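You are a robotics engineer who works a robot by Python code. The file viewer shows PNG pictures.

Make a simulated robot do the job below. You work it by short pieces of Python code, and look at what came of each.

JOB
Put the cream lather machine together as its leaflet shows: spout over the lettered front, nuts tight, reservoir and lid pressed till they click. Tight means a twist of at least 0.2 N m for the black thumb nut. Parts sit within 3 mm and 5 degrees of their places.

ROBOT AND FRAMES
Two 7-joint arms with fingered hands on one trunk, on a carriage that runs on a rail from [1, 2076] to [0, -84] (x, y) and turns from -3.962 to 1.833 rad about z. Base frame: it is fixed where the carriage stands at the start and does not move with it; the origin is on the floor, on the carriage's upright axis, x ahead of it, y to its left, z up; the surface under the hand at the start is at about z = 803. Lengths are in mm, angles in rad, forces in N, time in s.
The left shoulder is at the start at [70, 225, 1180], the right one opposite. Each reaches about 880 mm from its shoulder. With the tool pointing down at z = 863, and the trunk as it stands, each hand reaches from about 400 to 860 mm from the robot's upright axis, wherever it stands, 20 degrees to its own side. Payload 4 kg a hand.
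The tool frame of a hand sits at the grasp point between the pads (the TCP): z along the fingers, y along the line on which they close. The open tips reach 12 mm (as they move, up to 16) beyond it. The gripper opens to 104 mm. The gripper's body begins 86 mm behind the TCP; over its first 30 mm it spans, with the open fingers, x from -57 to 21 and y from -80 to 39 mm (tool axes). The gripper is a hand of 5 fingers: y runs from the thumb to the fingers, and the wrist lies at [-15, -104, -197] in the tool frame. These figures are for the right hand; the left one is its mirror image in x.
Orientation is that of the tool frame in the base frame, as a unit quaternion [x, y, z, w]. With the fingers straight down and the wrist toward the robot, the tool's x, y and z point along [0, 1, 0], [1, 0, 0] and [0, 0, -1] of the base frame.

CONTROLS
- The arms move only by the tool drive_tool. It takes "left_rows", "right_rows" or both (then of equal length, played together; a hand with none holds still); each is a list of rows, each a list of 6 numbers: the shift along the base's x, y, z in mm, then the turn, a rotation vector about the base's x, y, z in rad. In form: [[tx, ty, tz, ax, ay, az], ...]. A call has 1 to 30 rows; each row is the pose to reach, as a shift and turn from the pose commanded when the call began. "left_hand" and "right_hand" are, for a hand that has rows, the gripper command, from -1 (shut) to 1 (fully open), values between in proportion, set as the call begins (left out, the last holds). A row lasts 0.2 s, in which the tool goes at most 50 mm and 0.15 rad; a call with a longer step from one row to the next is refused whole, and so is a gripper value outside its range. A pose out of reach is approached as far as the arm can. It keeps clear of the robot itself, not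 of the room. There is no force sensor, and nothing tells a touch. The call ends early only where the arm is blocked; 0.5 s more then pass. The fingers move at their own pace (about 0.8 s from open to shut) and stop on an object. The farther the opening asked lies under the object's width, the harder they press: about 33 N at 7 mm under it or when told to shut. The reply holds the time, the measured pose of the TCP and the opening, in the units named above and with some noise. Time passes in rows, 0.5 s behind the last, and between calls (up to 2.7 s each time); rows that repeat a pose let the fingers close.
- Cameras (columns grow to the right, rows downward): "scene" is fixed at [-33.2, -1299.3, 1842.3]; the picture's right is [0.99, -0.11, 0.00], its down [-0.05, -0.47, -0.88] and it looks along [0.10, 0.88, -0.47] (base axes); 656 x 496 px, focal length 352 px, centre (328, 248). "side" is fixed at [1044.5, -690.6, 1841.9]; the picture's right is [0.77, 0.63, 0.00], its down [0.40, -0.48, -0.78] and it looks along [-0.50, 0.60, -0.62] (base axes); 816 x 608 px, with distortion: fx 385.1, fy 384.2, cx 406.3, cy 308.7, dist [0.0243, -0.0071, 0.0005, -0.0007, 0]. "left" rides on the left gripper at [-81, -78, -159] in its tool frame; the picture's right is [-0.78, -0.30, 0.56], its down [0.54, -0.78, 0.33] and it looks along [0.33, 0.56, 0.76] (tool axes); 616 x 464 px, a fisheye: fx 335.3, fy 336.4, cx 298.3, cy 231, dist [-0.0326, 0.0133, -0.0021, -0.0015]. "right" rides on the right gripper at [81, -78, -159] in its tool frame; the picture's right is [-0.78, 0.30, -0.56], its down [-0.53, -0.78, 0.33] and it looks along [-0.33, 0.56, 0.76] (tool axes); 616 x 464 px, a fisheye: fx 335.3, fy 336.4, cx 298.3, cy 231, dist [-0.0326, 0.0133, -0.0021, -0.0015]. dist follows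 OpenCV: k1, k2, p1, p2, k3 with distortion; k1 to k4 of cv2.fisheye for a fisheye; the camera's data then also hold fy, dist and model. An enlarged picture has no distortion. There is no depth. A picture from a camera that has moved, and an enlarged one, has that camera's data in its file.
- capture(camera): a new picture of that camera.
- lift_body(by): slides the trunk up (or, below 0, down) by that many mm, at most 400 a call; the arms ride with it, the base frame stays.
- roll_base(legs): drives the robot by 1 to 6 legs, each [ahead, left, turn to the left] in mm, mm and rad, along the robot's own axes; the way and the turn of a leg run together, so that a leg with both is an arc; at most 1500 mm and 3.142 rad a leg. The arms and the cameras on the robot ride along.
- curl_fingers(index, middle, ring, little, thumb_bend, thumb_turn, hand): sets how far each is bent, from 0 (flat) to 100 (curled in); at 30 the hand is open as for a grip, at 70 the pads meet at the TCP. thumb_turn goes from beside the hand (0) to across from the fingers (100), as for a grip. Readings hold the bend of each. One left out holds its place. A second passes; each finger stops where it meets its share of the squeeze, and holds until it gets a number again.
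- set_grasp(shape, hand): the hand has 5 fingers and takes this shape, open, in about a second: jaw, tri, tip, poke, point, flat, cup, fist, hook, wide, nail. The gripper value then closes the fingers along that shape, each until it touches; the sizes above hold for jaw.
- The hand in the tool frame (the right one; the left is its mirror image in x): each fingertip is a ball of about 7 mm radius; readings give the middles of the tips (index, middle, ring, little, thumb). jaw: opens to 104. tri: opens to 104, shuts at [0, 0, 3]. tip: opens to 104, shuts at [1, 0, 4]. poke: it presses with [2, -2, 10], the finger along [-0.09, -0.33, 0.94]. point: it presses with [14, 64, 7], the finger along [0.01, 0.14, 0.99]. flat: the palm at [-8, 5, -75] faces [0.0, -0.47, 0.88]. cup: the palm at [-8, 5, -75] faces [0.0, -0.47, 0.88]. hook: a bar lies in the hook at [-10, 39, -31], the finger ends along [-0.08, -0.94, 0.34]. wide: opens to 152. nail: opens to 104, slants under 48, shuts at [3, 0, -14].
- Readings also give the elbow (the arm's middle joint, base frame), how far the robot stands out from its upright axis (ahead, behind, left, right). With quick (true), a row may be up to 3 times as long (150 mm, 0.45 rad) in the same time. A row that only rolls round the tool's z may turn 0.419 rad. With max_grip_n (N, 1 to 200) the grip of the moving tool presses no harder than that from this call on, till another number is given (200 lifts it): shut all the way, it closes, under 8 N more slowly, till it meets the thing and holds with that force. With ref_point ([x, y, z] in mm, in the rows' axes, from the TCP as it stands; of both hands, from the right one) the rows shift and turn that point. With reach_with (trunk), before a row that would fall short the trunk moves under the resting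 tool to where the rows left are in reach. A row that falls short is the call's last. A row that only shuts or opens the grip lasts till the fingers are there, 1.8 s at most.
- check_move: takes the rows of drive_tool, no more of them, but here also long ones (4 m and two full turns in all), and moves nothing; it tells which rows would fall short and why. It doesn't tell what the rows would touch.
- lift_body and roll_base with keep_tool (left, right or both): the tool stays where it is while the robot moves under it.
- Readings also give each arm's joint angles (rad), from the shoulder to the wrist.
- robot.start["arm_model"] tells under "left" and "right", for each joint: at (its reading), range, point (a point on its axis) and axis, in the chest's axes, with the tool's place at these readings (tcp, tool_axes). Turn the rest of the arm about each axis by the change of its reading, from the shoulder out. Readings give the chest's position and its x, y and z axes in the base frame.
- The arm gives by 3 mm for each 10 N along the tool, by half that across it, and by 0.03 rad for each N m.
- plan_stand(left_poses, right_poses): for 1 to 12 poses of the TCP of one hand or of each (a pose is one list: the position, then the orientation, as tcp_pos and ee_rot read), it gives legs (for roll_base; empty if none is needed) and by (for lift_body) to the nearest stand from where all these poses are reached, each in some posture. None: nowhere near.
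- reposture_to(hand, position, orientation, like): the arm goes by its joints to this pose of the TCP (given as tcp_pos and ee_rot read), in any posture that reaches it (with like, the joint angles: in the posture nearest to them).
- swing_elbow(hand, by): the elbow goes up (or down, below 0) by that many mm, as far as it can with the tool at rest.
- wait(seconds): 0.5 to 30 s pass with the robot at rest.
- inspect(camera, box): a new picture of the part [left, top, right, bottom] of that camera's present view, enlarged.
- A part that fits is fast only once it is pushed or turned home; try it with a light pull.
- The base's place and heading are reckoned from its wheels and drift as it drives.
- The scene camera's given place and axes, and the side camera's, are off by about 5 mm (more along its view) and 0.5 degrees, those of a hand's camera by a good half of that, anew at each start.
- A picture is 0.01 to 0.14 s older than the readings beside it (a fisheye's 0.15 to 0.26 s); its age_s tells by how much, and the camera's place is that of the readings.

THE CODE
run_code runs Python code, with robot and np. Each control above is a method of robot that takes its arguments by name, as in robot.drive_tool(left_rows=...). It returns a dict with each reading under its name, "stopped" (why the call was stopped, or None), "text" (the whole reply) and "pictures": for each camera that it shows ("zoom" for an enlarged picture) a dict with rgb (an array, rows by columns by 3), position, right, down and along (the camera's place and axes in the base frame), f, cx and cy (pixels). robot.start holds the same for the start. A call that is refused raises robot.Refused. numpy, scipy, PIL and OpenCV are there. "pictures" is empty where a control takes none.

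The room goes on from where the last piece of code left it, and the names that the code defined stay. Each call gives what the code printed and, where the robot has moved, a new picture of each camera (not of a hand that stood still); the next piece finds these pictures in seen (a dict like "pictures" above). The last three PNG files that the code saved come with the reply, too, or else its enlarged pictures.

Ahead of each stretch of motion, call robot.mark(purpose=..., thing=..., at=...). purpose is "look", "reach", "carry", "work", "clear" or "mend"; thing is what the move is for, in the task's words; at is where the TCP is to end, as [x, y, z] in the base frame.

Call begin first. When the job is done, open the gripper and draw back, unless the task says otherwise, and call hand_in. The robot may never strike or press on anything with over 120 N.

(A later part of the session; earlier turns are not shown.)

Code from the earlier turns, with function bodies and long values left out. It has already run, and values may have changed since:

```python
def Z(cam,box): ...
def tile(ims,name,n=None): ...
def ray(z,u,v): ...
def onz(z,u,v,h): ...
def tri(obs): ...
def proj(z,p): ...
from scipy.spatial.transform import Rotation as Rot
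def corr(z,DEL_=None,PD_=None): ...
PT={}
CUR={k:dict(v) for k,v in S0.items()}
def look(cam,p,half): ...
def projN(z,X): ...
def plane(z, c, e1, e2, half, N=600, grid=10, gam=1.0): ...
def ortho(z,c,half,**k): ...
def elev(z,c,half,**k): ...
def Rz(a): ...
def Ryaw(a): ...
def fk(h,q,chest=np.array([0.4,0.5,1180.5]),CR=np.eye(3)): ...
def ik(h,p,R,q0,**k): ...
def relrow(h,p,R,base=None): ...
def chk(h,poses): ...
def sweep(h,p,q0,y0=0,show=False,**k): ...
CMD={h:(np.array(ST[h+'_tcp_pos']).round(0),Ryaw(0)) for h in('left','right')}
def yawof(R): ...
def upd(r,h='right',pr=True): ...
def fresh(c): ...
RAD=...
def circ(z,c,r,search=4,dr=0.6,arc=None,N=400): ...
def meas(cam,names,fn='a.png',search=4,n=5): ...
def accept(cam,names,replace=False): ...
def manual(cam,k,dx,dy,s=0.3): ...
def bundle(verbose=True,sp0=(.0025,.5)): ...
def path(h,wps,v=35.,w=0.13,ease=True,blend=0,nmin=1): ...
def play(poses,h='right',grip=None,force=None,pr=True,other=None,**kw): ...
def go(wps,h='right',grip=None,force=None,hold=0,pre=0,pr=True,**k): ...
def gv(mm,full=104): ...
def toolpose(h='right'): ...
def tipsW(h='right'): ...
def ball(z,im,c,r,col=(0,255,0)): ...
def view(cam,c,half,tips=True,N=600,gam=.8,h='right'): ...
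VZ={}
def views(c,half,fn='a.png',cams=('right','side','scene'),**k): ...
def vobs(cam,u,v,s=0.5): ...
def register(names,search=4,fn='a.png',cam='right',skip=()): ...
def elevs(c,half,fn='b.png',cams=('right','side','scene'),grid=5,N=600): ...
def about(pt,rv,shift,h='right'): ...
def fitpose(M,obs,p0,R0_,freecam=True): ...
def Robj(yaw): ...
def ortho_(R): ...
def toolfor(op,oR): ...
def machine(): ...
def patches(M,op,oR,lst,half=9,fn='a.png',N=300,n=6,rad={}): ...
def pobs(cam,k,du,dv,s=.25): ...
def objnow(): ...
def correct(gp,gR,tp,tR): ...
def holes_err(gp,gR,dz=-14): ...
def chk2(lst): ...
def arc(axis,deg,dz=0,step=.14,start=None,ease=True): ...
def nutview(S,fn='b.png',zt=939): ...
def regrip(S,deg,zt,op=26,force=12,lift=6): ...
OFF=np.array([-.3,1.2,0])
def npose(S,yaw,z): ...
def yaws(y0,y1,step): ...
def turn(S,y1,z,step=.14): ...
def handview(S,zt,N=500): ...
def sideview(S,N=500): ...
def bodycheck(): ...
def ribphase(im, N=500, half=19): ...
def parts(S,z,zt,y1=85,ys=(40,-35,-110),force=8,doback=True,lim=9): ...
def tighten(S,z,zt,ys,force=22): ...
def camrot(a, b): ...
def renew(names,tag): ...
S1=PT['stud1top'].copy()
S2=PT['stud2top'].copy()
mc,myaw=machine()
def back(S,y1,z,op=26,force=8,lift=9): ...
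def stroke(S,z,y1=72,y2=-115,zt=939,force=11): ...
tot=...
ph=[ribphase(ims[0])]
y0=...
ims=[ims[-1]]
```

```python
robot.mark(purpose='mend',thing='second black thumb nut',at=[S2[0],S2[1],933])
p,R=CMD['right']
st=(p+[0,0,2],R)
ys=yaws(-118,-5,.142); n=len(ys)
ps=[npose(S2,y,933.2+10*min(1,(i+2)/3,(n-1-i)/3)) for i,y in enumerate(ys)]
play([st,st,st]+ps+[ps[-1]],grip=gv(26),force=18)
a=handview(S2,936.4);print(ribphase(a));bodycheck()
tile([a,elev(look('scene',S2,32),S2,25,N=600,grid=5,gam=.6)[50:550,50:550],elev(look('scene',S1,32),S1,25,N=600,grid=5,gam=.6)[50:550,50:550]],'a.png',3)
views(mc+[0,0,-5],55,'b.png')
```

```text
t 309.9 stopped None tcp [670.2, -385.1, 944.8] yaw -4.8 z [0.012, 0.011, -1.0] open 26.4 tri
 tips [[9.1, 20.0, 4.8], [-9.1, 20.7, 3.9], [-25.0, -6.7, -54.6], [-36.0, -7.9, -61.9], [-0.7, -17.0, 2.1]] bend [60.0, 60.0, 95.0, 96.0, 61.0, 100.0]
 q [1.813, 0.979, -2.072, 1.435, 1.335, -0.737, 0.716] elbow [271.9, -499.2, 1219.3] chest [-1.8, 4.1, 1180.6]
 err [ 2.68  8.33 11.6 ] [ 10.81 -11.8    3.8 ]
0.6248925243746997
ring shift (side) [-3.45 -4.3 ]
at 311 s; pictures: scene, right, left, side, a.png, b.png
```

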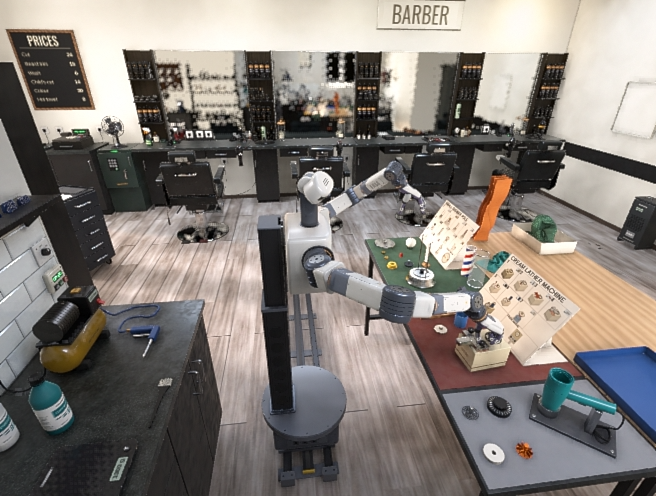

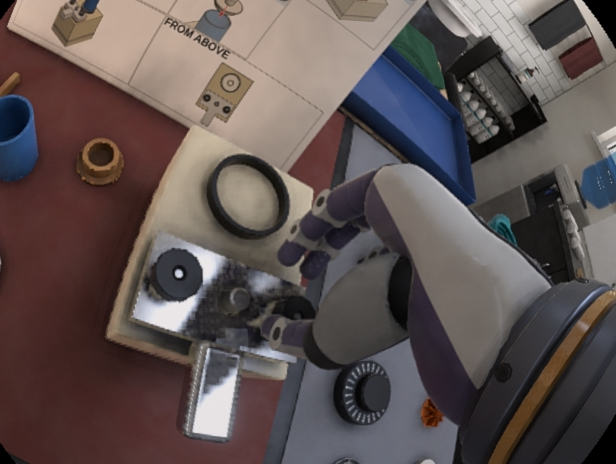

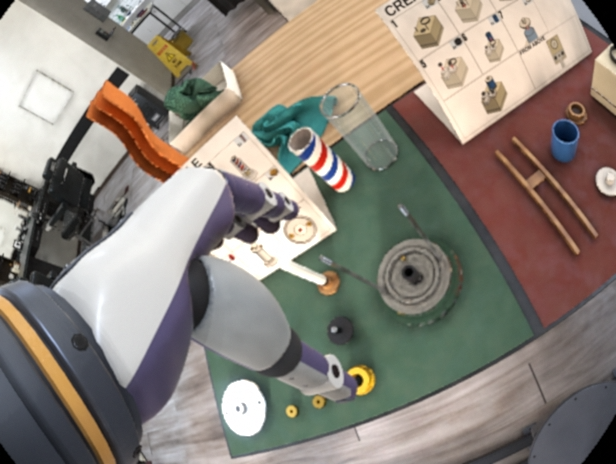

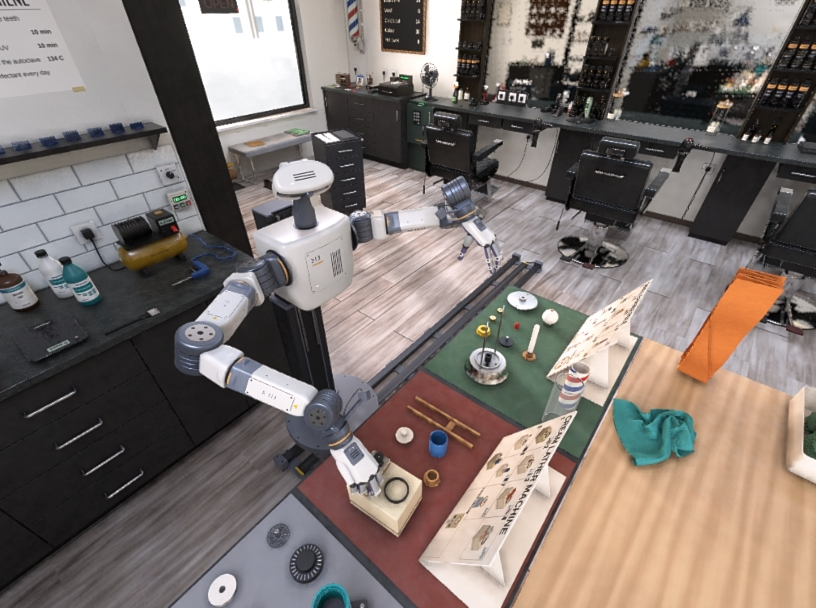

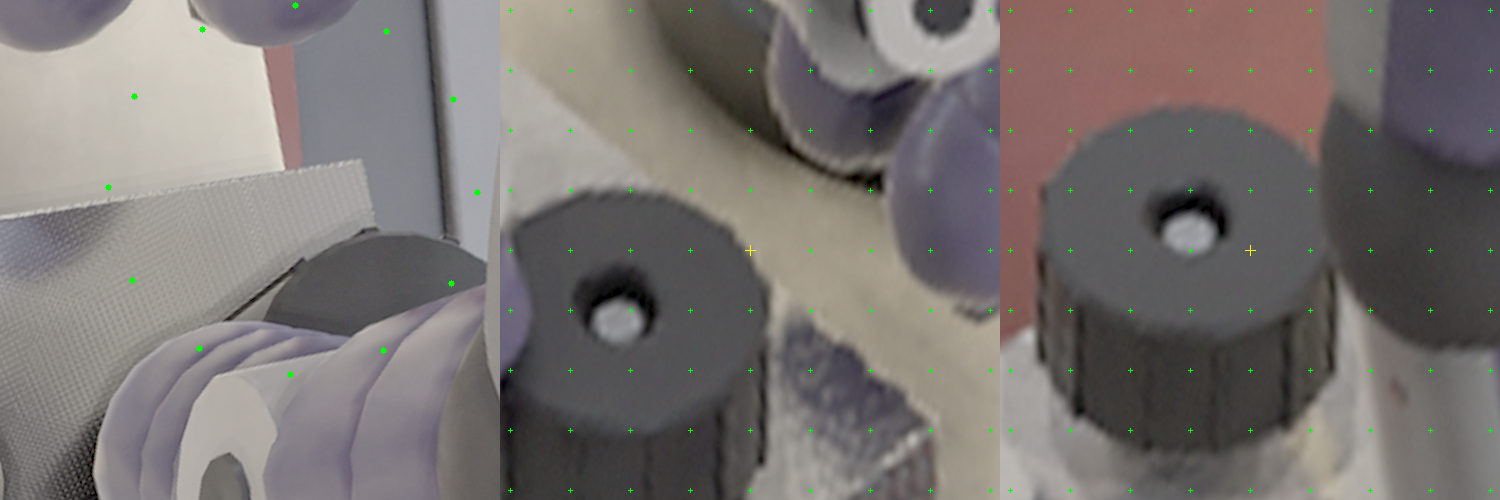

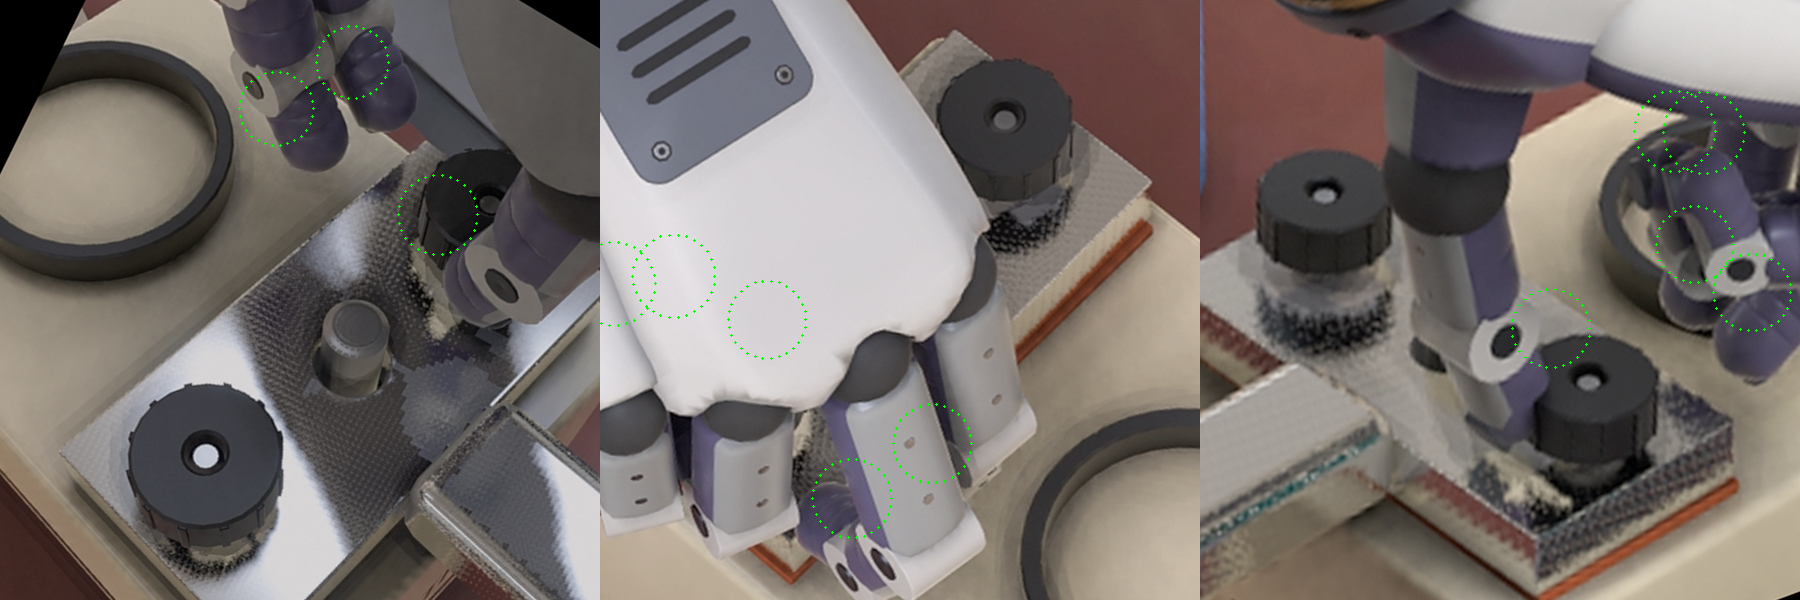

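```python
import inspect as _i
print(CMD['right'][0], yawof(CMD['right'][1]))
print(PT); print(RAD)
```

```text
[ 667.52 -393.43  933.2 ] -5.0
{'gas_c': array([706.26,  58.36, 806.45]), 'gas_h1': array([687.19,  88.9 , 806.48]), 'gas_h2': array([725.1,  27.8, 806.4]), 'gas_k1': array([701.03, 113.75, 806.44]), 'gas_k2': array([658.81,  87.61, 806.38]), 'gas_k3': array([711.72,   3.16, 806.66]), 'gas_k4': array([753.22,  29.03, 806.56]), 'pl_c': array([615.63, -56.89, 829.21]), 'pl_h1': array([614.11, -20.89, 829.22]), 'pl_h2': array([617.14, -92.84, 829.24]), 'pl_k1': array([638.01,  -6.34, 829.15]), 'pl_k2': array([588.93,  -8.46, 829.25]), 'pl_k3': array([ 592.91, -107.9 ,  829.05]), 'pl_k4': array([ 642.55, -105.59,  828.99]), 'nutA': array([ 502.71, -141.7 ,  819.03]), 'nutB': array([ 524.2 , -223.15,  818.88]), 'lidtop': array([ 606.25, -171.05,  830.54]), 'augtop': array([ 574.5 , -267.88,  886.72]), 'cuptop': array([ 709.85, -141.85,  863.07]), 'stud1top': array([ 652.3 , -323.98,  934.71]), 'stud2top': array([ 668.69, -393.83,  934.68]), 'stud1b': array([ 650.67, -326.78,  903.65]), 'stud2b': array([ 668.98, -396.94,  903.68]), 'bore': array([ 659.22, -361.7 ,  903.7 ]), 'ring': array([ 736.4 , -341.17,  913.15]), 'b_k1': array([ 612.59, -318.44,  903.61]), 'b_k2': array([ 640.03, -423.17,  903.62]), 'b_k3': array([ 785.94, -385.04,  903.63]), 'b_k4': array([ 758.24, -279.6 ,  903.56]), 'lf_bl': array([841.37,  12.09, 810.52]), 'lf_br': array([ 844.34, -404.4 ,  809.38]), 'lf_tr': array([ 994.3 , -402.96, 1067.22]), 'lf_tl': array([ 989.88,   14.43, 1066.78]), 'holder': array([ 749.44, -224.77,  823.2 ]), 'ix1': array([ 588.09, -249.49,  905.31]), 'mi1': array([ 598.1 , -264.11,  904.83]), 'th2': array([672.58,  37.93, 831.49]), 'ix2': array([738.49,  78.42, 832.5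 ]), 'th3': array([675.74,  40.43, 812.88]), 'g1': array([ 671.43, -306.88,  906.28]), 'g4': array([ 696.48, -403.21,  906.49]), 'stud1top_0': array([ 650.22, -326.83,  934.71]), 'stud2top_0': array([ 668.26, -396.59,  934.68]), 'ring_0': array([ 734.54, -342.08,  913.15]), 'shaft': array([ 660.5, -358. ,  931.7])}
{'gas_c': 7, 'gas_h1': 3.6, 'gas_h2': 3.6, 'pl_c': 7, 'pl_h1': 3.8, 'pl_h2': 3.8, 'nutA': 12, 'nutB': 12, 'lidtop': 7, 'augtop': 4.1, 'cuptop': 23, 'ring': 26.7, 'bore': 17.3, 'stud1top': 2.0, 'stud2top': 2.0, 'holder': 12, 'shaft': 4.0}
at 311 s; pictures: none, as the robot has not moved
```

```python
for c in ('right','side','scene'): fresh(c)
S=np.array([662,-398,928.])
views(S,45,'a.png')
elevs(S,40,'b.png')
```

```text
right right dir [-0.81 -0.59] px/mm 7.5
side right dir [0.61 0.79] px/mm 7.5
scene right dir [ 0.79 -0.61] px/mm 7.5
at 311 s; pictures: a.png, b.png
```

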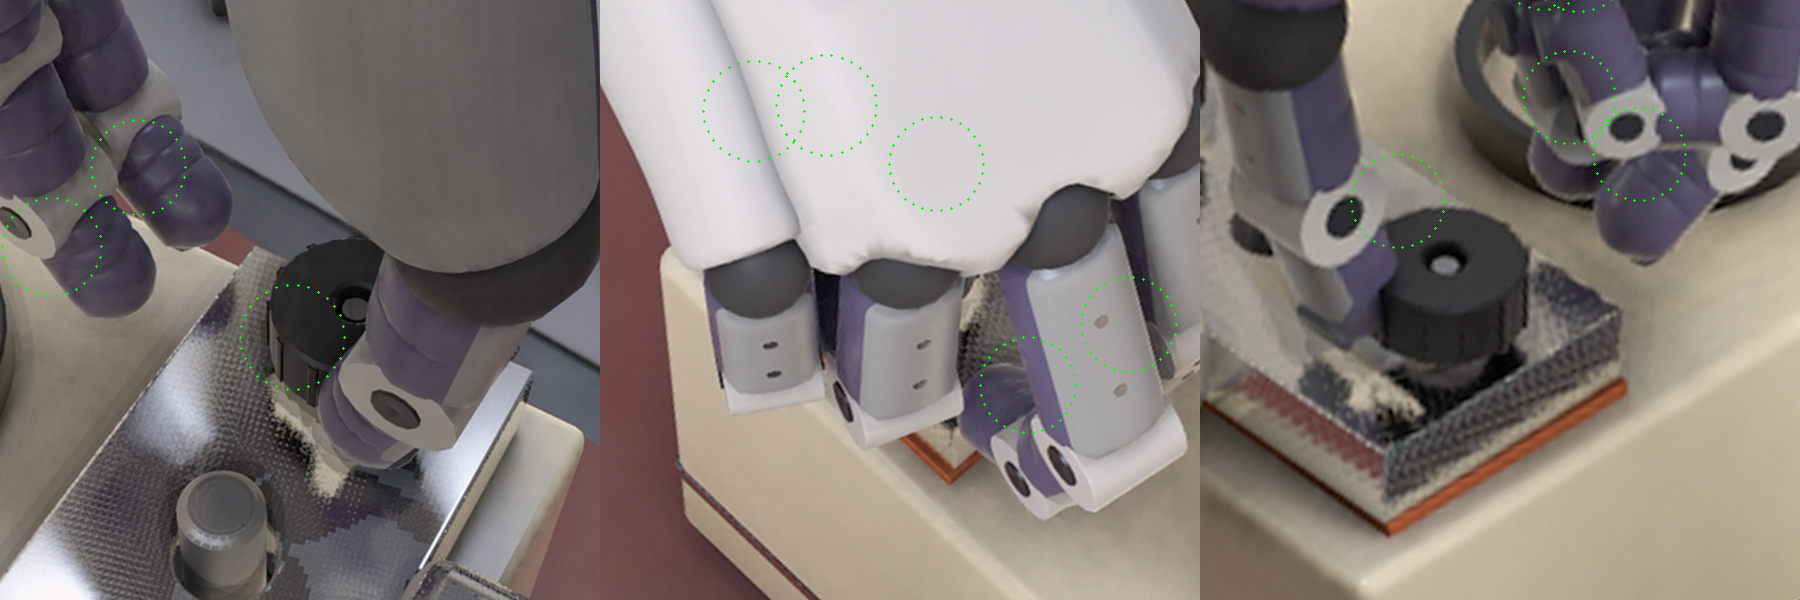

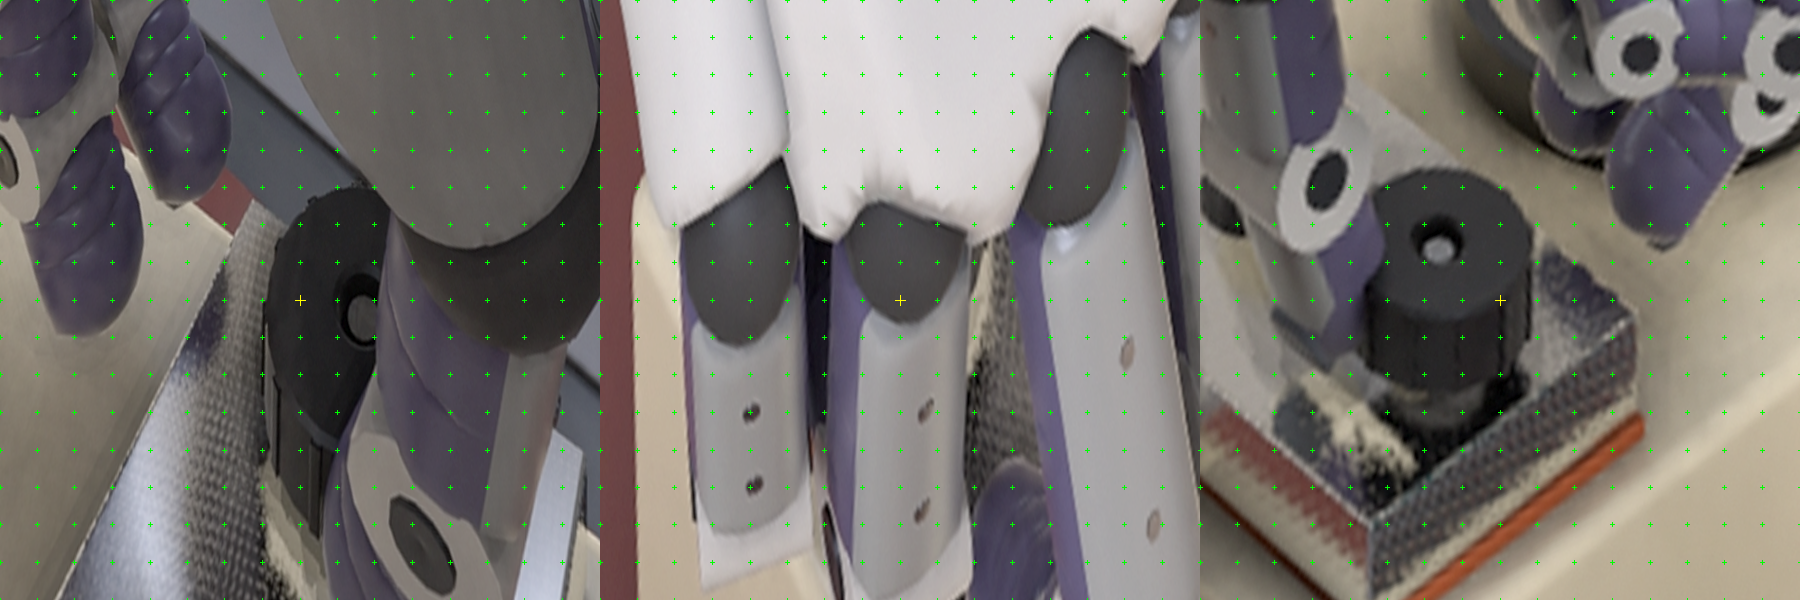

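```python
vz,z=VZ['scene']
p=onz(vz,1445-1200,265,934.7); print(p)
PT['stud2top_1']=PT['stud2top'].copy();PT['stud1top_1']=PT['stud1top'].copy();PT['ring_1']=PT['ring'].copy()
PT['stud2top']=np.array([p[0],p[1],934.68])
meas('scene',['stud2top'],'a.png',search=1.5)
c=np.array([690,-370,903.7])
ims=[ortho(look(cm,c,150),c,130,N=780,grid=10,gam=.8) for cm in('side','scene')]
tile(ims,'b.png')
```

```text
[ 655.46 -393.13  934.7 ]
stud2top [0.1  0.15] r 2.10;
at 311 s; pictures: a.png, b.png
```

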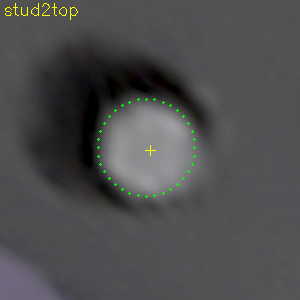

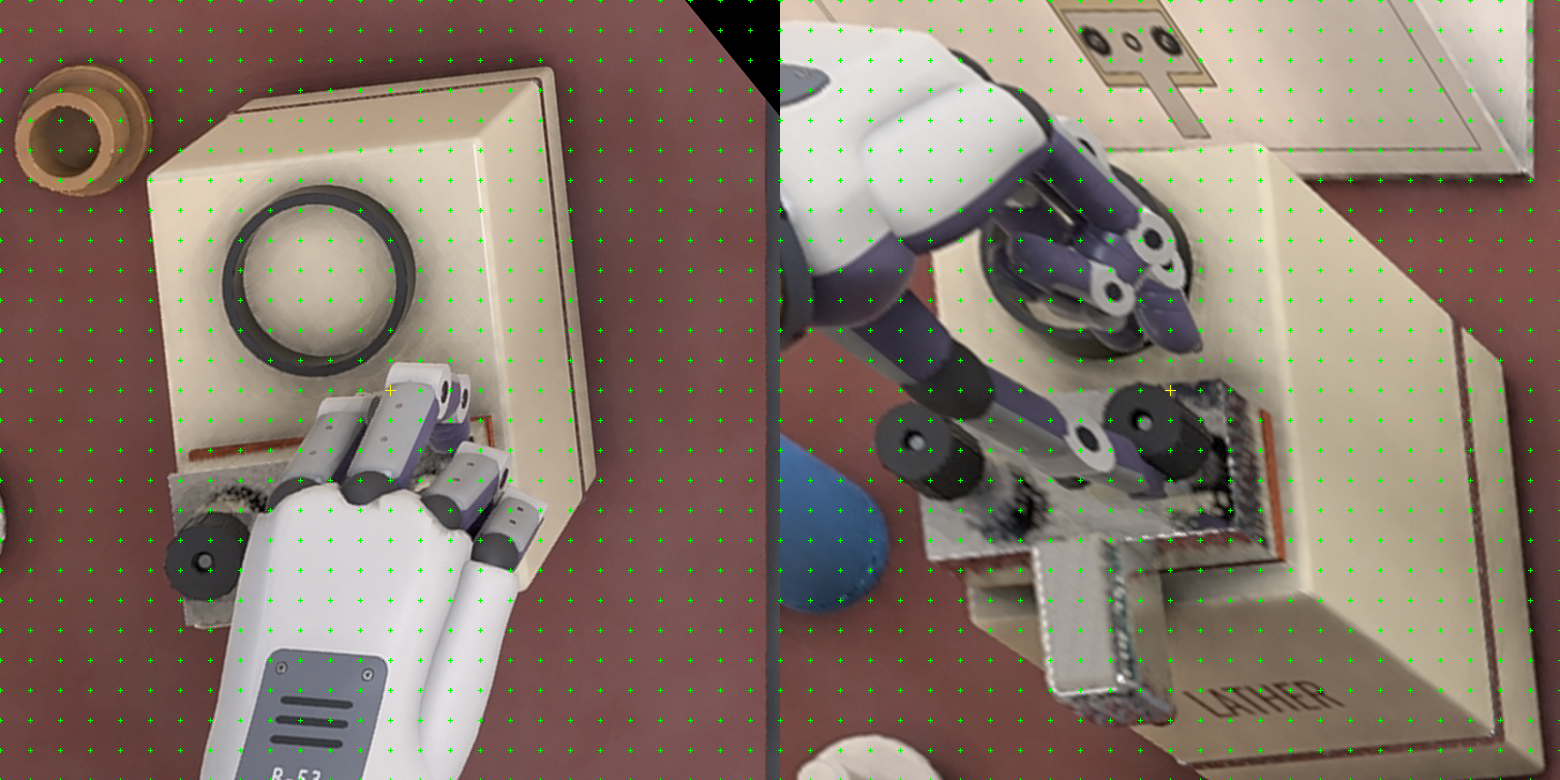

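```python
PT['stud2top']=PT['stud2top']+[.1,.15,0]
cs=corr(CUR['side']); 
def fromortho(u,v,zk,cam='side',c=np.array([690,-370,903.7]),s=3):
    p=c+[-(v-389.5)/s,-(u-389.5)/s,0]; o=corr(CUR[cam])['position']; return o+(p-o)*(zk-o[2])/(p[2]-o[2])
PT['stud1top']=fromortho(205,561,934.7); PT['ring']=fromortho(313,284,913.15)
print(PT['stud1top'],PT['ring'],fromortho(916-780,441,934.7,'scene'))
meas('side',['stud1top','ring'],'a.png',search=3)
meas('scene',['stud1top'],'b.png',search=3)
```

```text
[ 646.35 -321.1   934.7 ] [ 728.36 -347.98  913.15] [ 649.57 -319.09  934.7 ]
stud1top [0.25 0.1 ] r 2.10; ring [-0.05 -0.4 ] r 26.70; 
stud1top [3.   1.65] r 2.20;
at 311 s; pictures: a.png, b.png
```

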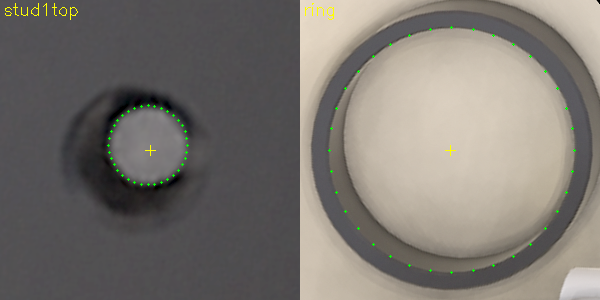

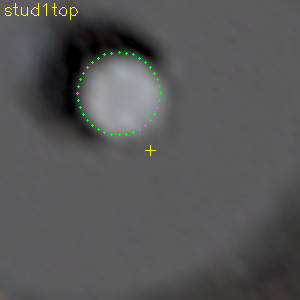

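```python
robot.mark(purpose='mend',thing='black thumb nut',at=[654,-390.5,934])
p0,R0=CMD['right']; p1=np.array([654.0,-390.5,934.2])
ps=[(p0+(p1-p0)*t,R0) for t in (.2,.45,.7,.9,1,1)]
r=play(ps,grip=gv(32))
for c in ('right','side','scene'): fresh(c)
S=np.array([655,-390.5,930.])
views(S,45,'a.png')
meas('side',['stud1top','ring'],'b.png',search=5)
meas('scene',['stud1top','stud2top'],'c.png',search=5)
```

```text
t 312.6 stopped None tcp [653.6, -390.7, 933.5] yaw -4.9 z [-0.001, 0.004, -1.0] open 31.3 tri
 tips [[8.3, 23.2, 4.2], [-9.1, 23.6, 4.3], [-25.0, -6.7, -54.6], [-36.0, -7.9, -61.9], [0.8, -22.6, 2.5]] bend [58.0, 58.0, 95.0, 96.0, 59.0, 100.0]
 q [1.817, 1.019, -2.08, 1.494, 1.292, -0.752, 0.747] elbow [257.8, -504.0, 1220.9] chest [-0.8, -0.4, 1180.2]
 err [-0.4 -0.2 -0.7] [4.3  1.23 0.98]
stud1top [-0.65 -0.4 ] r 2.00; ring [-0.8  0.6] r 26.60; 
stud1top [-0.65 -0.3 ] r 2.10; stud2top [-0.65  0.2 ] r 2.10;
at 313 s; pictures: scene, right, side, a.png, b.png, c.png
```

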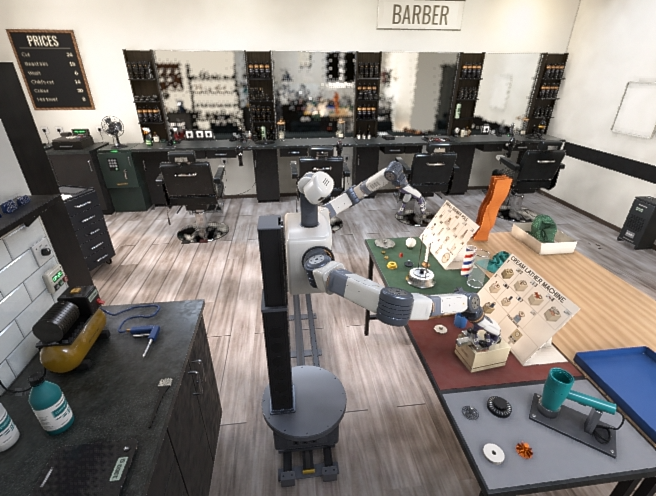

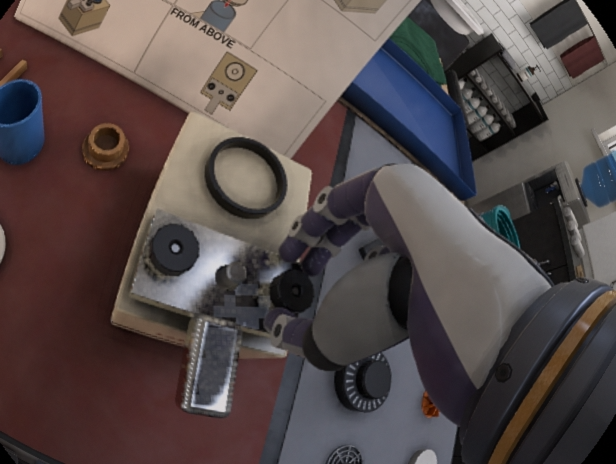

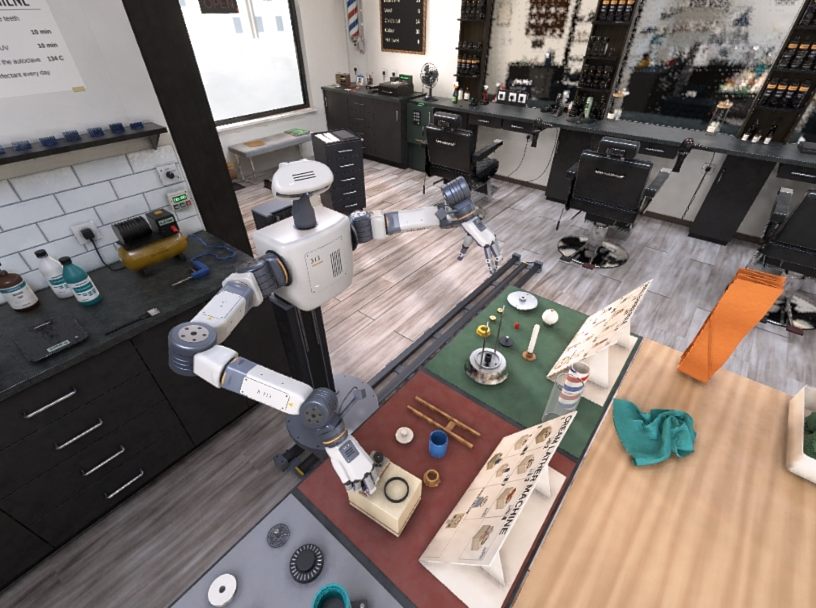

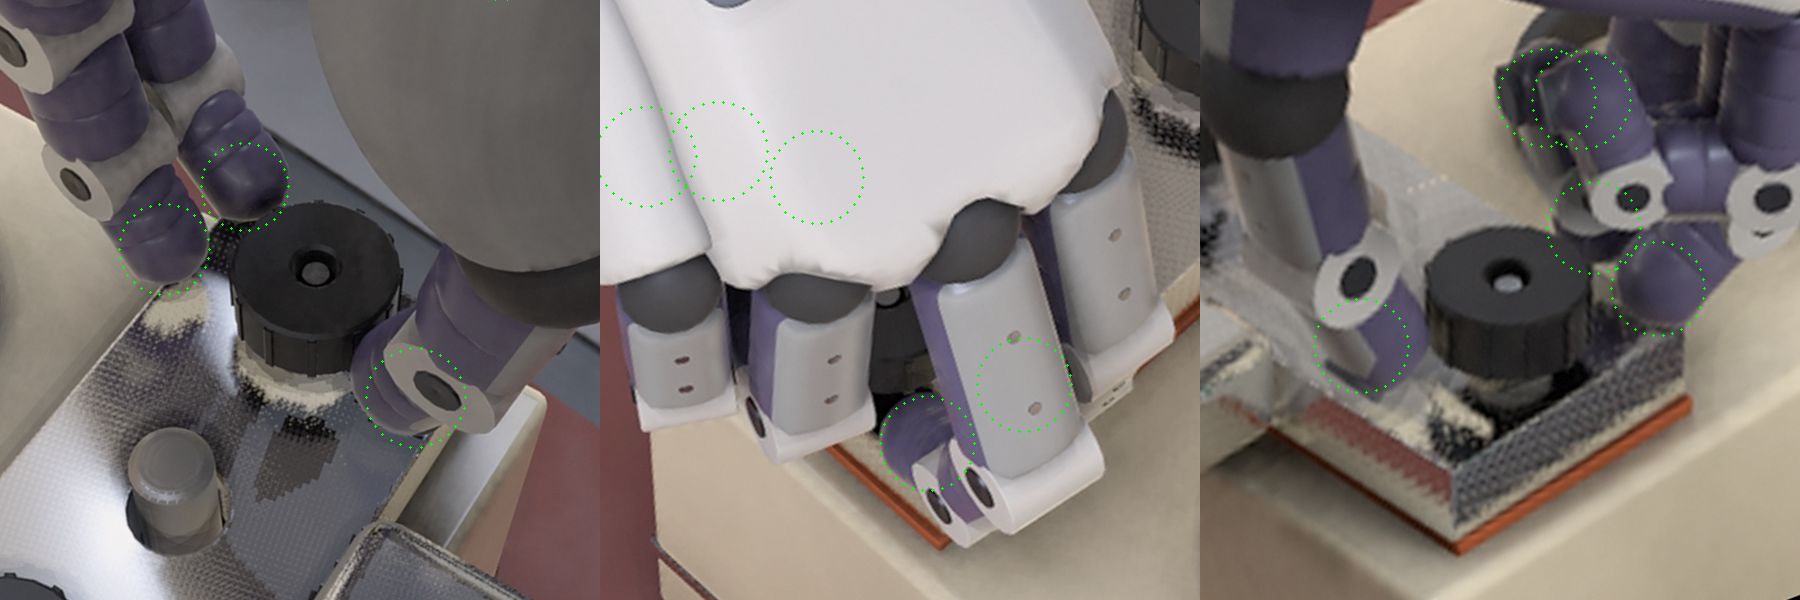

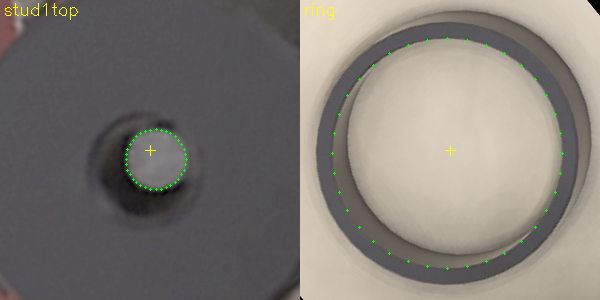

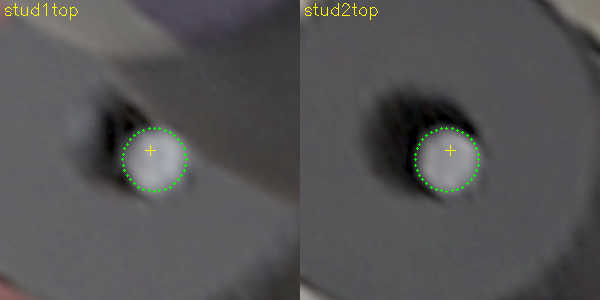

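```python
PT['stud1top']=np.array([645.7,-321.45,934.7]); PT['stud2top']=np.array([654.9,-392.8,934.7]); PT['ring']=np.array([727.55,-347.4,913.15])
S1=PT['stud1top'][:2]; S2=PT['stud2top'][:2]; print(machine(),OFF)
robot.mark(purpose='work',thing='black thumb nut',at=[S2[0],S2[1],933])
play([npose(S2,-5,933.0)]*2,pr=False)
print('free twist %.2f'%(yawof(toolpose()[1])+5),toolpose()[0]-CMD['right'][0])
tighten(S2,932.8,936.4,[-17,-29],force=21)
```

```text
(array([ 650.3 , -357.12,  934.7 ]), np.float64(7.3472833441173275)) [-0.3  1.2  0. ]
free twist -5.14 [ 0.33 -1.1  -0.4 ]
t 316.1 turned to -21.9 err [-0.8  -0.03 -0.8 ] open 14.5 [8.4, 13.9, 3.8] [-8.6, 15.2, 3.7] [-4.1, -15.2, 2.0] q [1.808, 0.974, -2.075, 1.531, 1.101, -0.927, 1.176]
ring shift (side) [0.   0.05]
phase [ 6.4 26.8] lag 9.6 of 7.0 twist -4.86 deg
at 316 s; pictures: scene, right, side, a.png
```

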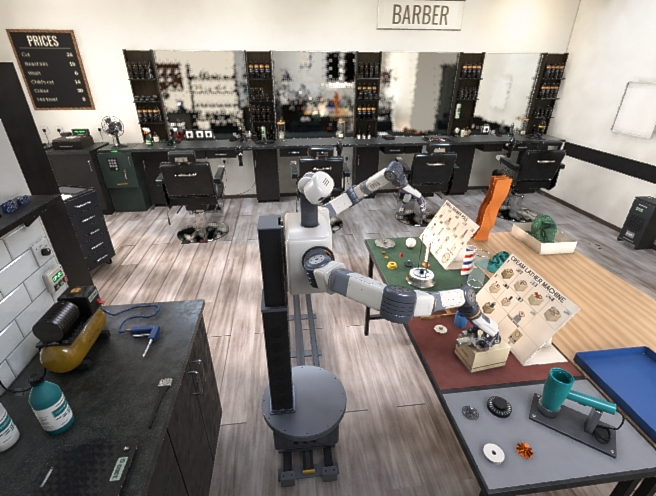

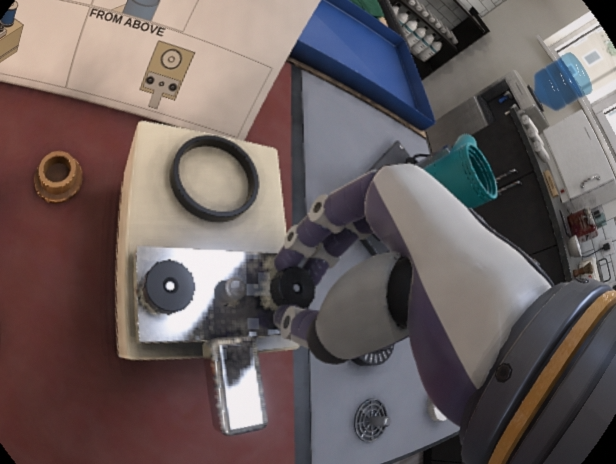

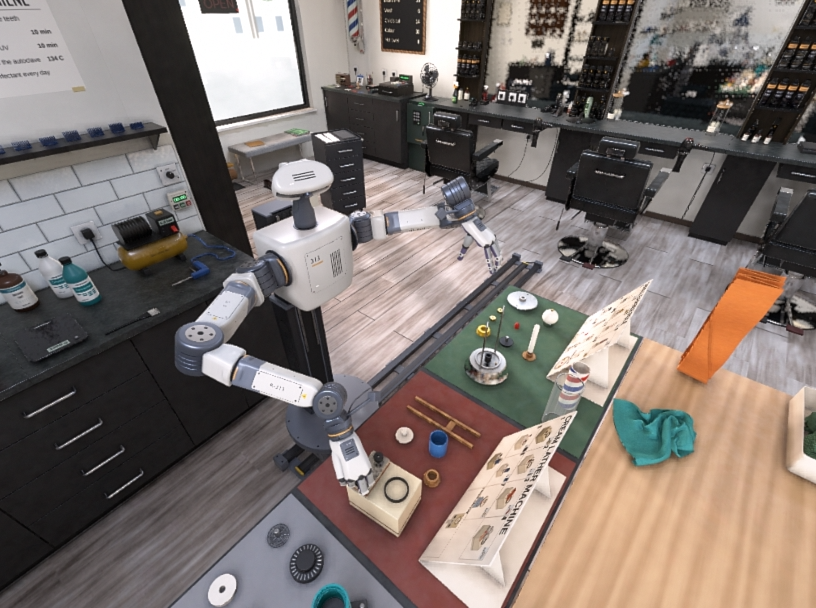

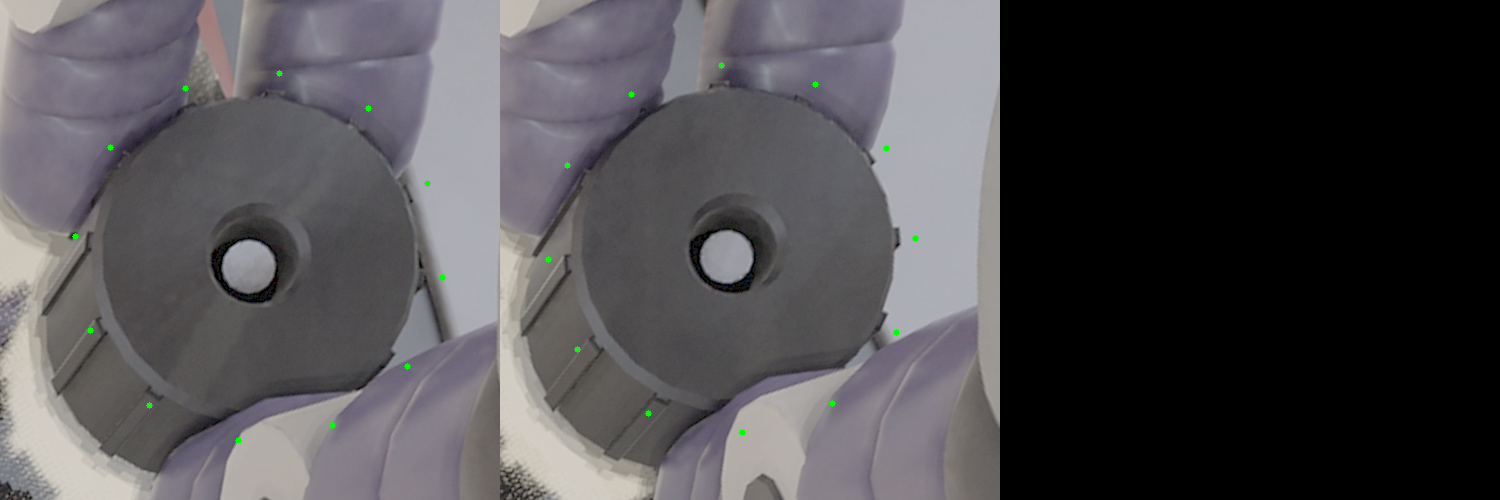

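```python
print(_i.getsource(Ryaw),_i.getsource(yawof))
R0=np.array([[0,1,0],[1,0,0],[0,0,-1.]])
print(yawof(Ryaw(-20)),yawof(CMD['right'][1]))
assert abs(yawof(Ryaw(-20))+20)<1e-6
robot.mark(purpose='work',thing='black thumb nut',at=[S2[0],S2[1],933])
ims=[handview(S2,936.4)]; ph=[ribphase(ims[0])]
turn(S2,-35,932.6,step=.1); ims.append(handview(S2,936.4)); ph.append(ribphase(ims[-1])); bodycheck()
print(ph,'lag',(ph[0]-ph[1]+4)%30-4,'twist %.2f'%(yawof(toolpose()[1])+35))
tile(ims,'a.png',2)
```

```text
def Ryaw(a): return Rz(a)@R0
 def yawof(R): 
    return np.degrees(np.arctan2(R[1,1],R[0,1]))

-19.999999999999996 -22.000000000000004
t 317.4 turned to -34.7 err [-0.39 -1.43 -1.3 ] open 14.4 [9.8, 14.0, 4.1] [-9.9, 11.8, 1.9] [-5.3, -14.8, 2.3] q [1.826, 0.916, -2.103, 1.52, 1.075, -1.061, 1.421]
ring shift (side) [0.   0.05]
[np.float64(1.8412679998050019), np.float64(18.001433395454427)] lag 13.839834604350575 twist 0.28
at 317 s; pictures: scene, right, side, a.png
```

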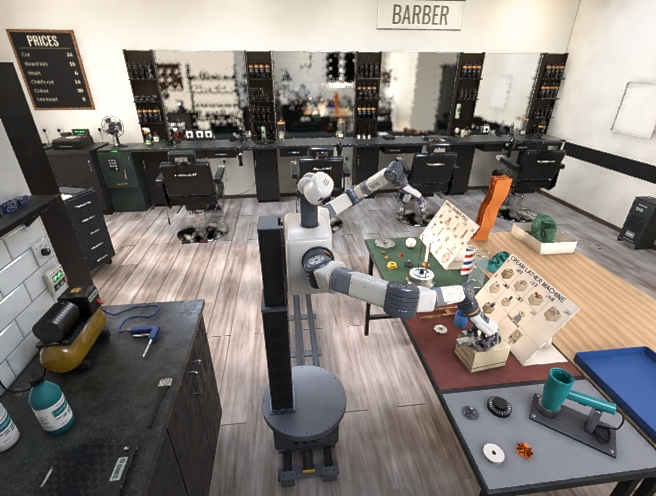

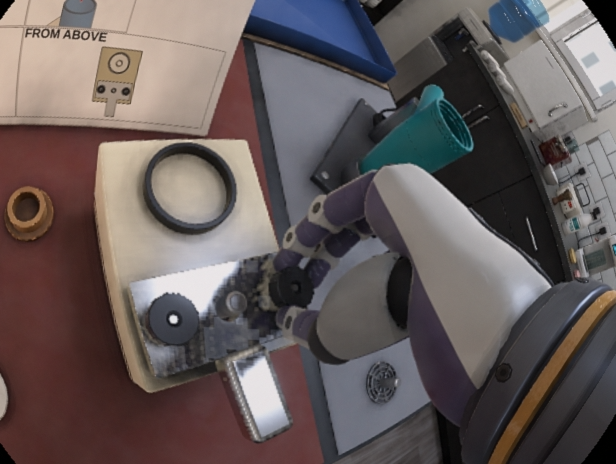

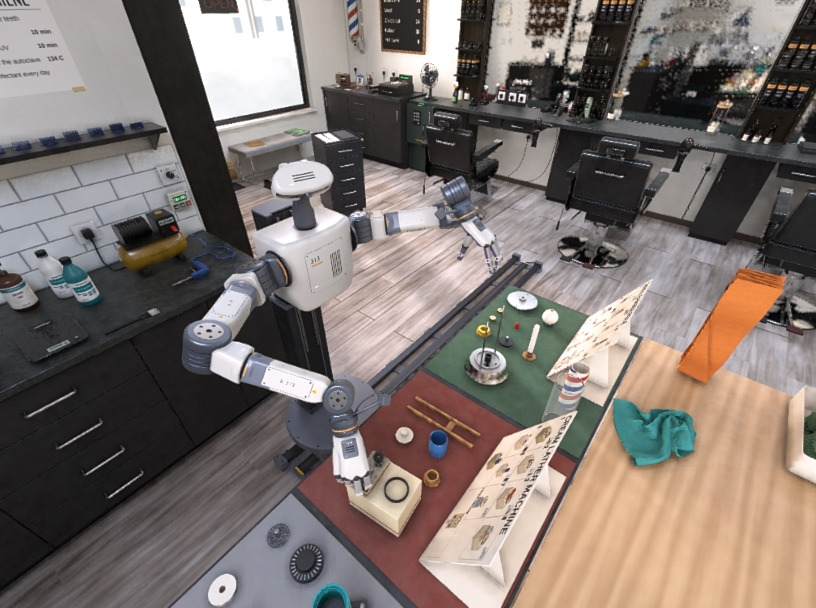

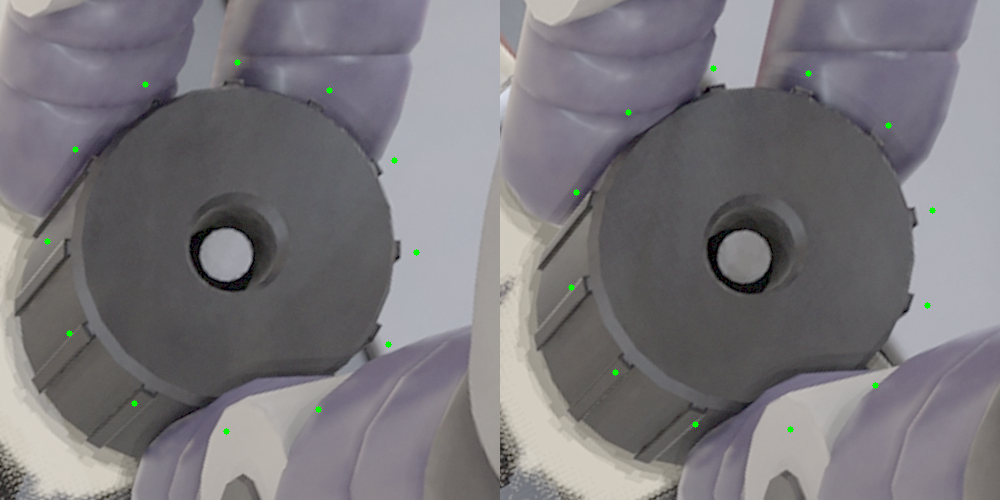

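```python
def avgpose(n=8):
    P=[];Y=[];J=[];RV=[]
    for i in range(n):
        r=robot.capture(camera='right')
        if 'right_ee_rot' not in r: print(r.keys()); return
        R=Rot.from_quat(r['right_ee_rot']).as_matrix()
        P.append(r['right_tcp_pos']);Y.append(yawof(R));J.append(r['right_joint angles']);RV.append(Rot.from_matrix(R@CMD['right'][1].T).as_rotvec()*1000)
    print('t',r['t'],'pos err',np.mean(P,0)-CMD['right'][0],'sd',np.std(P,0),'rot err mrad',np.mean(RV,0),'sd',np.std(RV,0))
    return np.mean(P,0),np.mean(RV,0)
avgpose()
```

```text
dict_keys(['stopped', 'text', 'taken', 'pictures'])
at 317 s; pictures: none, as the robot has not moved
```

```python
robot.mark(purpose='work',thing='black thumb nut',at=[S2[0],S2[1],933])
ims=[ims[-1]]; ph=[ph[-1]]
ps=[npose(S2,y,932.6) for y in (-35,-39,-43,-43)]
r=play(ps,grip=-1,force=24)
ims.append(handview(S2,936.4)); ph.append(ribphase(ims[-1])); bodycheck()
print(ph,'lag',(ph[0]-ph[1]+4)%30-4,'twist %.2f'%(yawof(toolpose()[1])+43))
tile(ims,'a.png',2)
```

```text
t 318.7 stopped None tcp [654.3, -391.9, 932.9] yaw -42.6 z [0.0, 0.0, -1.0] open 14.5 tri
 tips [[8.5, 13.9, 4.1], [-10.8, 13.1, 3.2], [-24.7, -4.4, -64.8], [-36.7, -6.2, -71.5], [4.4, -14.5, 3.4]] bend [65.0, 67.0, 100.0, 100.0, 64.0, 99.0]
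 q [1.815, 0.878, -2.091, 1.499, 1.073, -1.155, 1.548] elbow [296.3, -475.1, 1224.5] chest [-1.0, -0.3, 1178.2]
 err [ 0.07 -0.14  0.3 ] [0.   0.   6.81]
ring shift (side) [0.05 0.05]
[np.float64(18.001433395454427), np.float64(10.485185559217918)] lag 7.516247836236509 twist 0.39
at 319 s; pictures: scene, right, side, a.png
```

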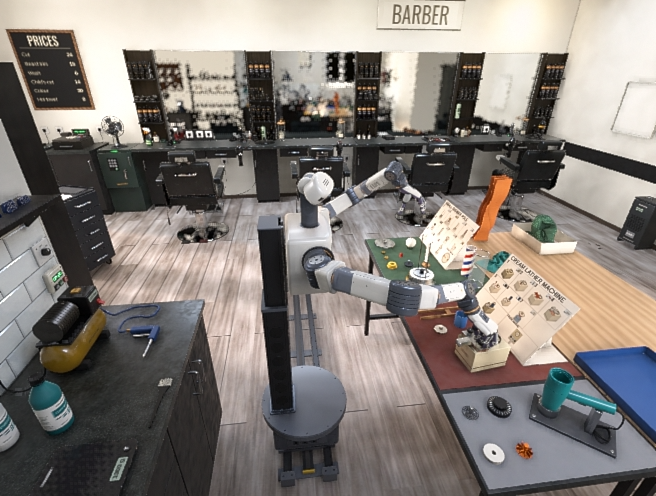

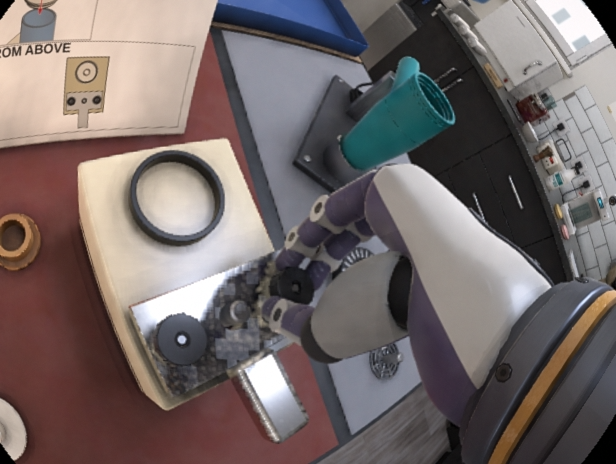

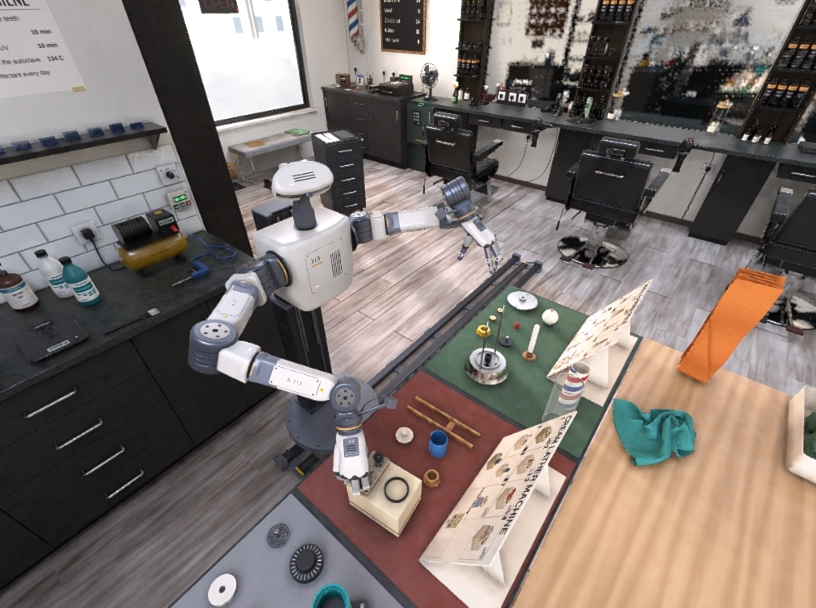

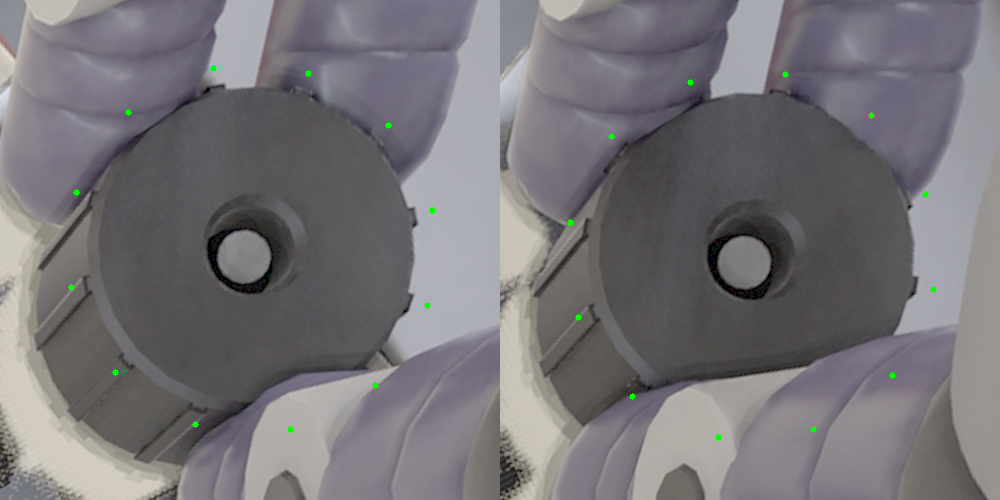

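```python
robot.mark(purpose='clear',thing='black thumb nut',at=CMD['right'][0].tolist())
a=handview(S2,936.4); ca=fresh('right')
r=play([CMD['right']],grip=gv(38))
b=handview(S2,936.4); print('phase',ribphase(a),ribphase(b),'twist %.2f'%(yawof(toolpose()[1])+43)); bodycheck()
tile([a,b],'b.png',2)
for c in ('right','side','scene'): fresh(c)
views([S2[0],S2[1],930],45,'a.png')
meas('side',['cuptop','lidtop'],'c.png',search=3)
```

```text
t 320.0 stopped None tcp [655.2, -392.4, 933.0] yaw -43.0 z [0.0, 0.0, -1.0] open 39.6 tri
 tips [[9.0, 25.9, 4.2], [-9.7, 25.8, 4.1], [-25.9, -7.0, -58.4], [-37.5, -6.9, -63.9], [0.3, -27.3, 3.2]] bend [56.0, 55.0, 97.0, 97.0, 54.0, 100.0]
 q [1.815, 0.874, -2.089, 1.494, 1.075, -1.159, 1.55] elbow [298.5, -474.0, 1225.6] chest [-0.9, -0.2, 1178.2]
 err [ 0.97 -0.64  0.4 ] [0.   0.   0.51]
phase 10.478061826643046 9.755682779573073 twist 0.03
ring shift (side) [0.05 0.05]
cuptop [ 0.  -0.1] r 22.90; lidtop [-0.05 -0.05] r 7.00;
at 320 s; pictures: scene, right, side, b.png, a.png, c.png
```

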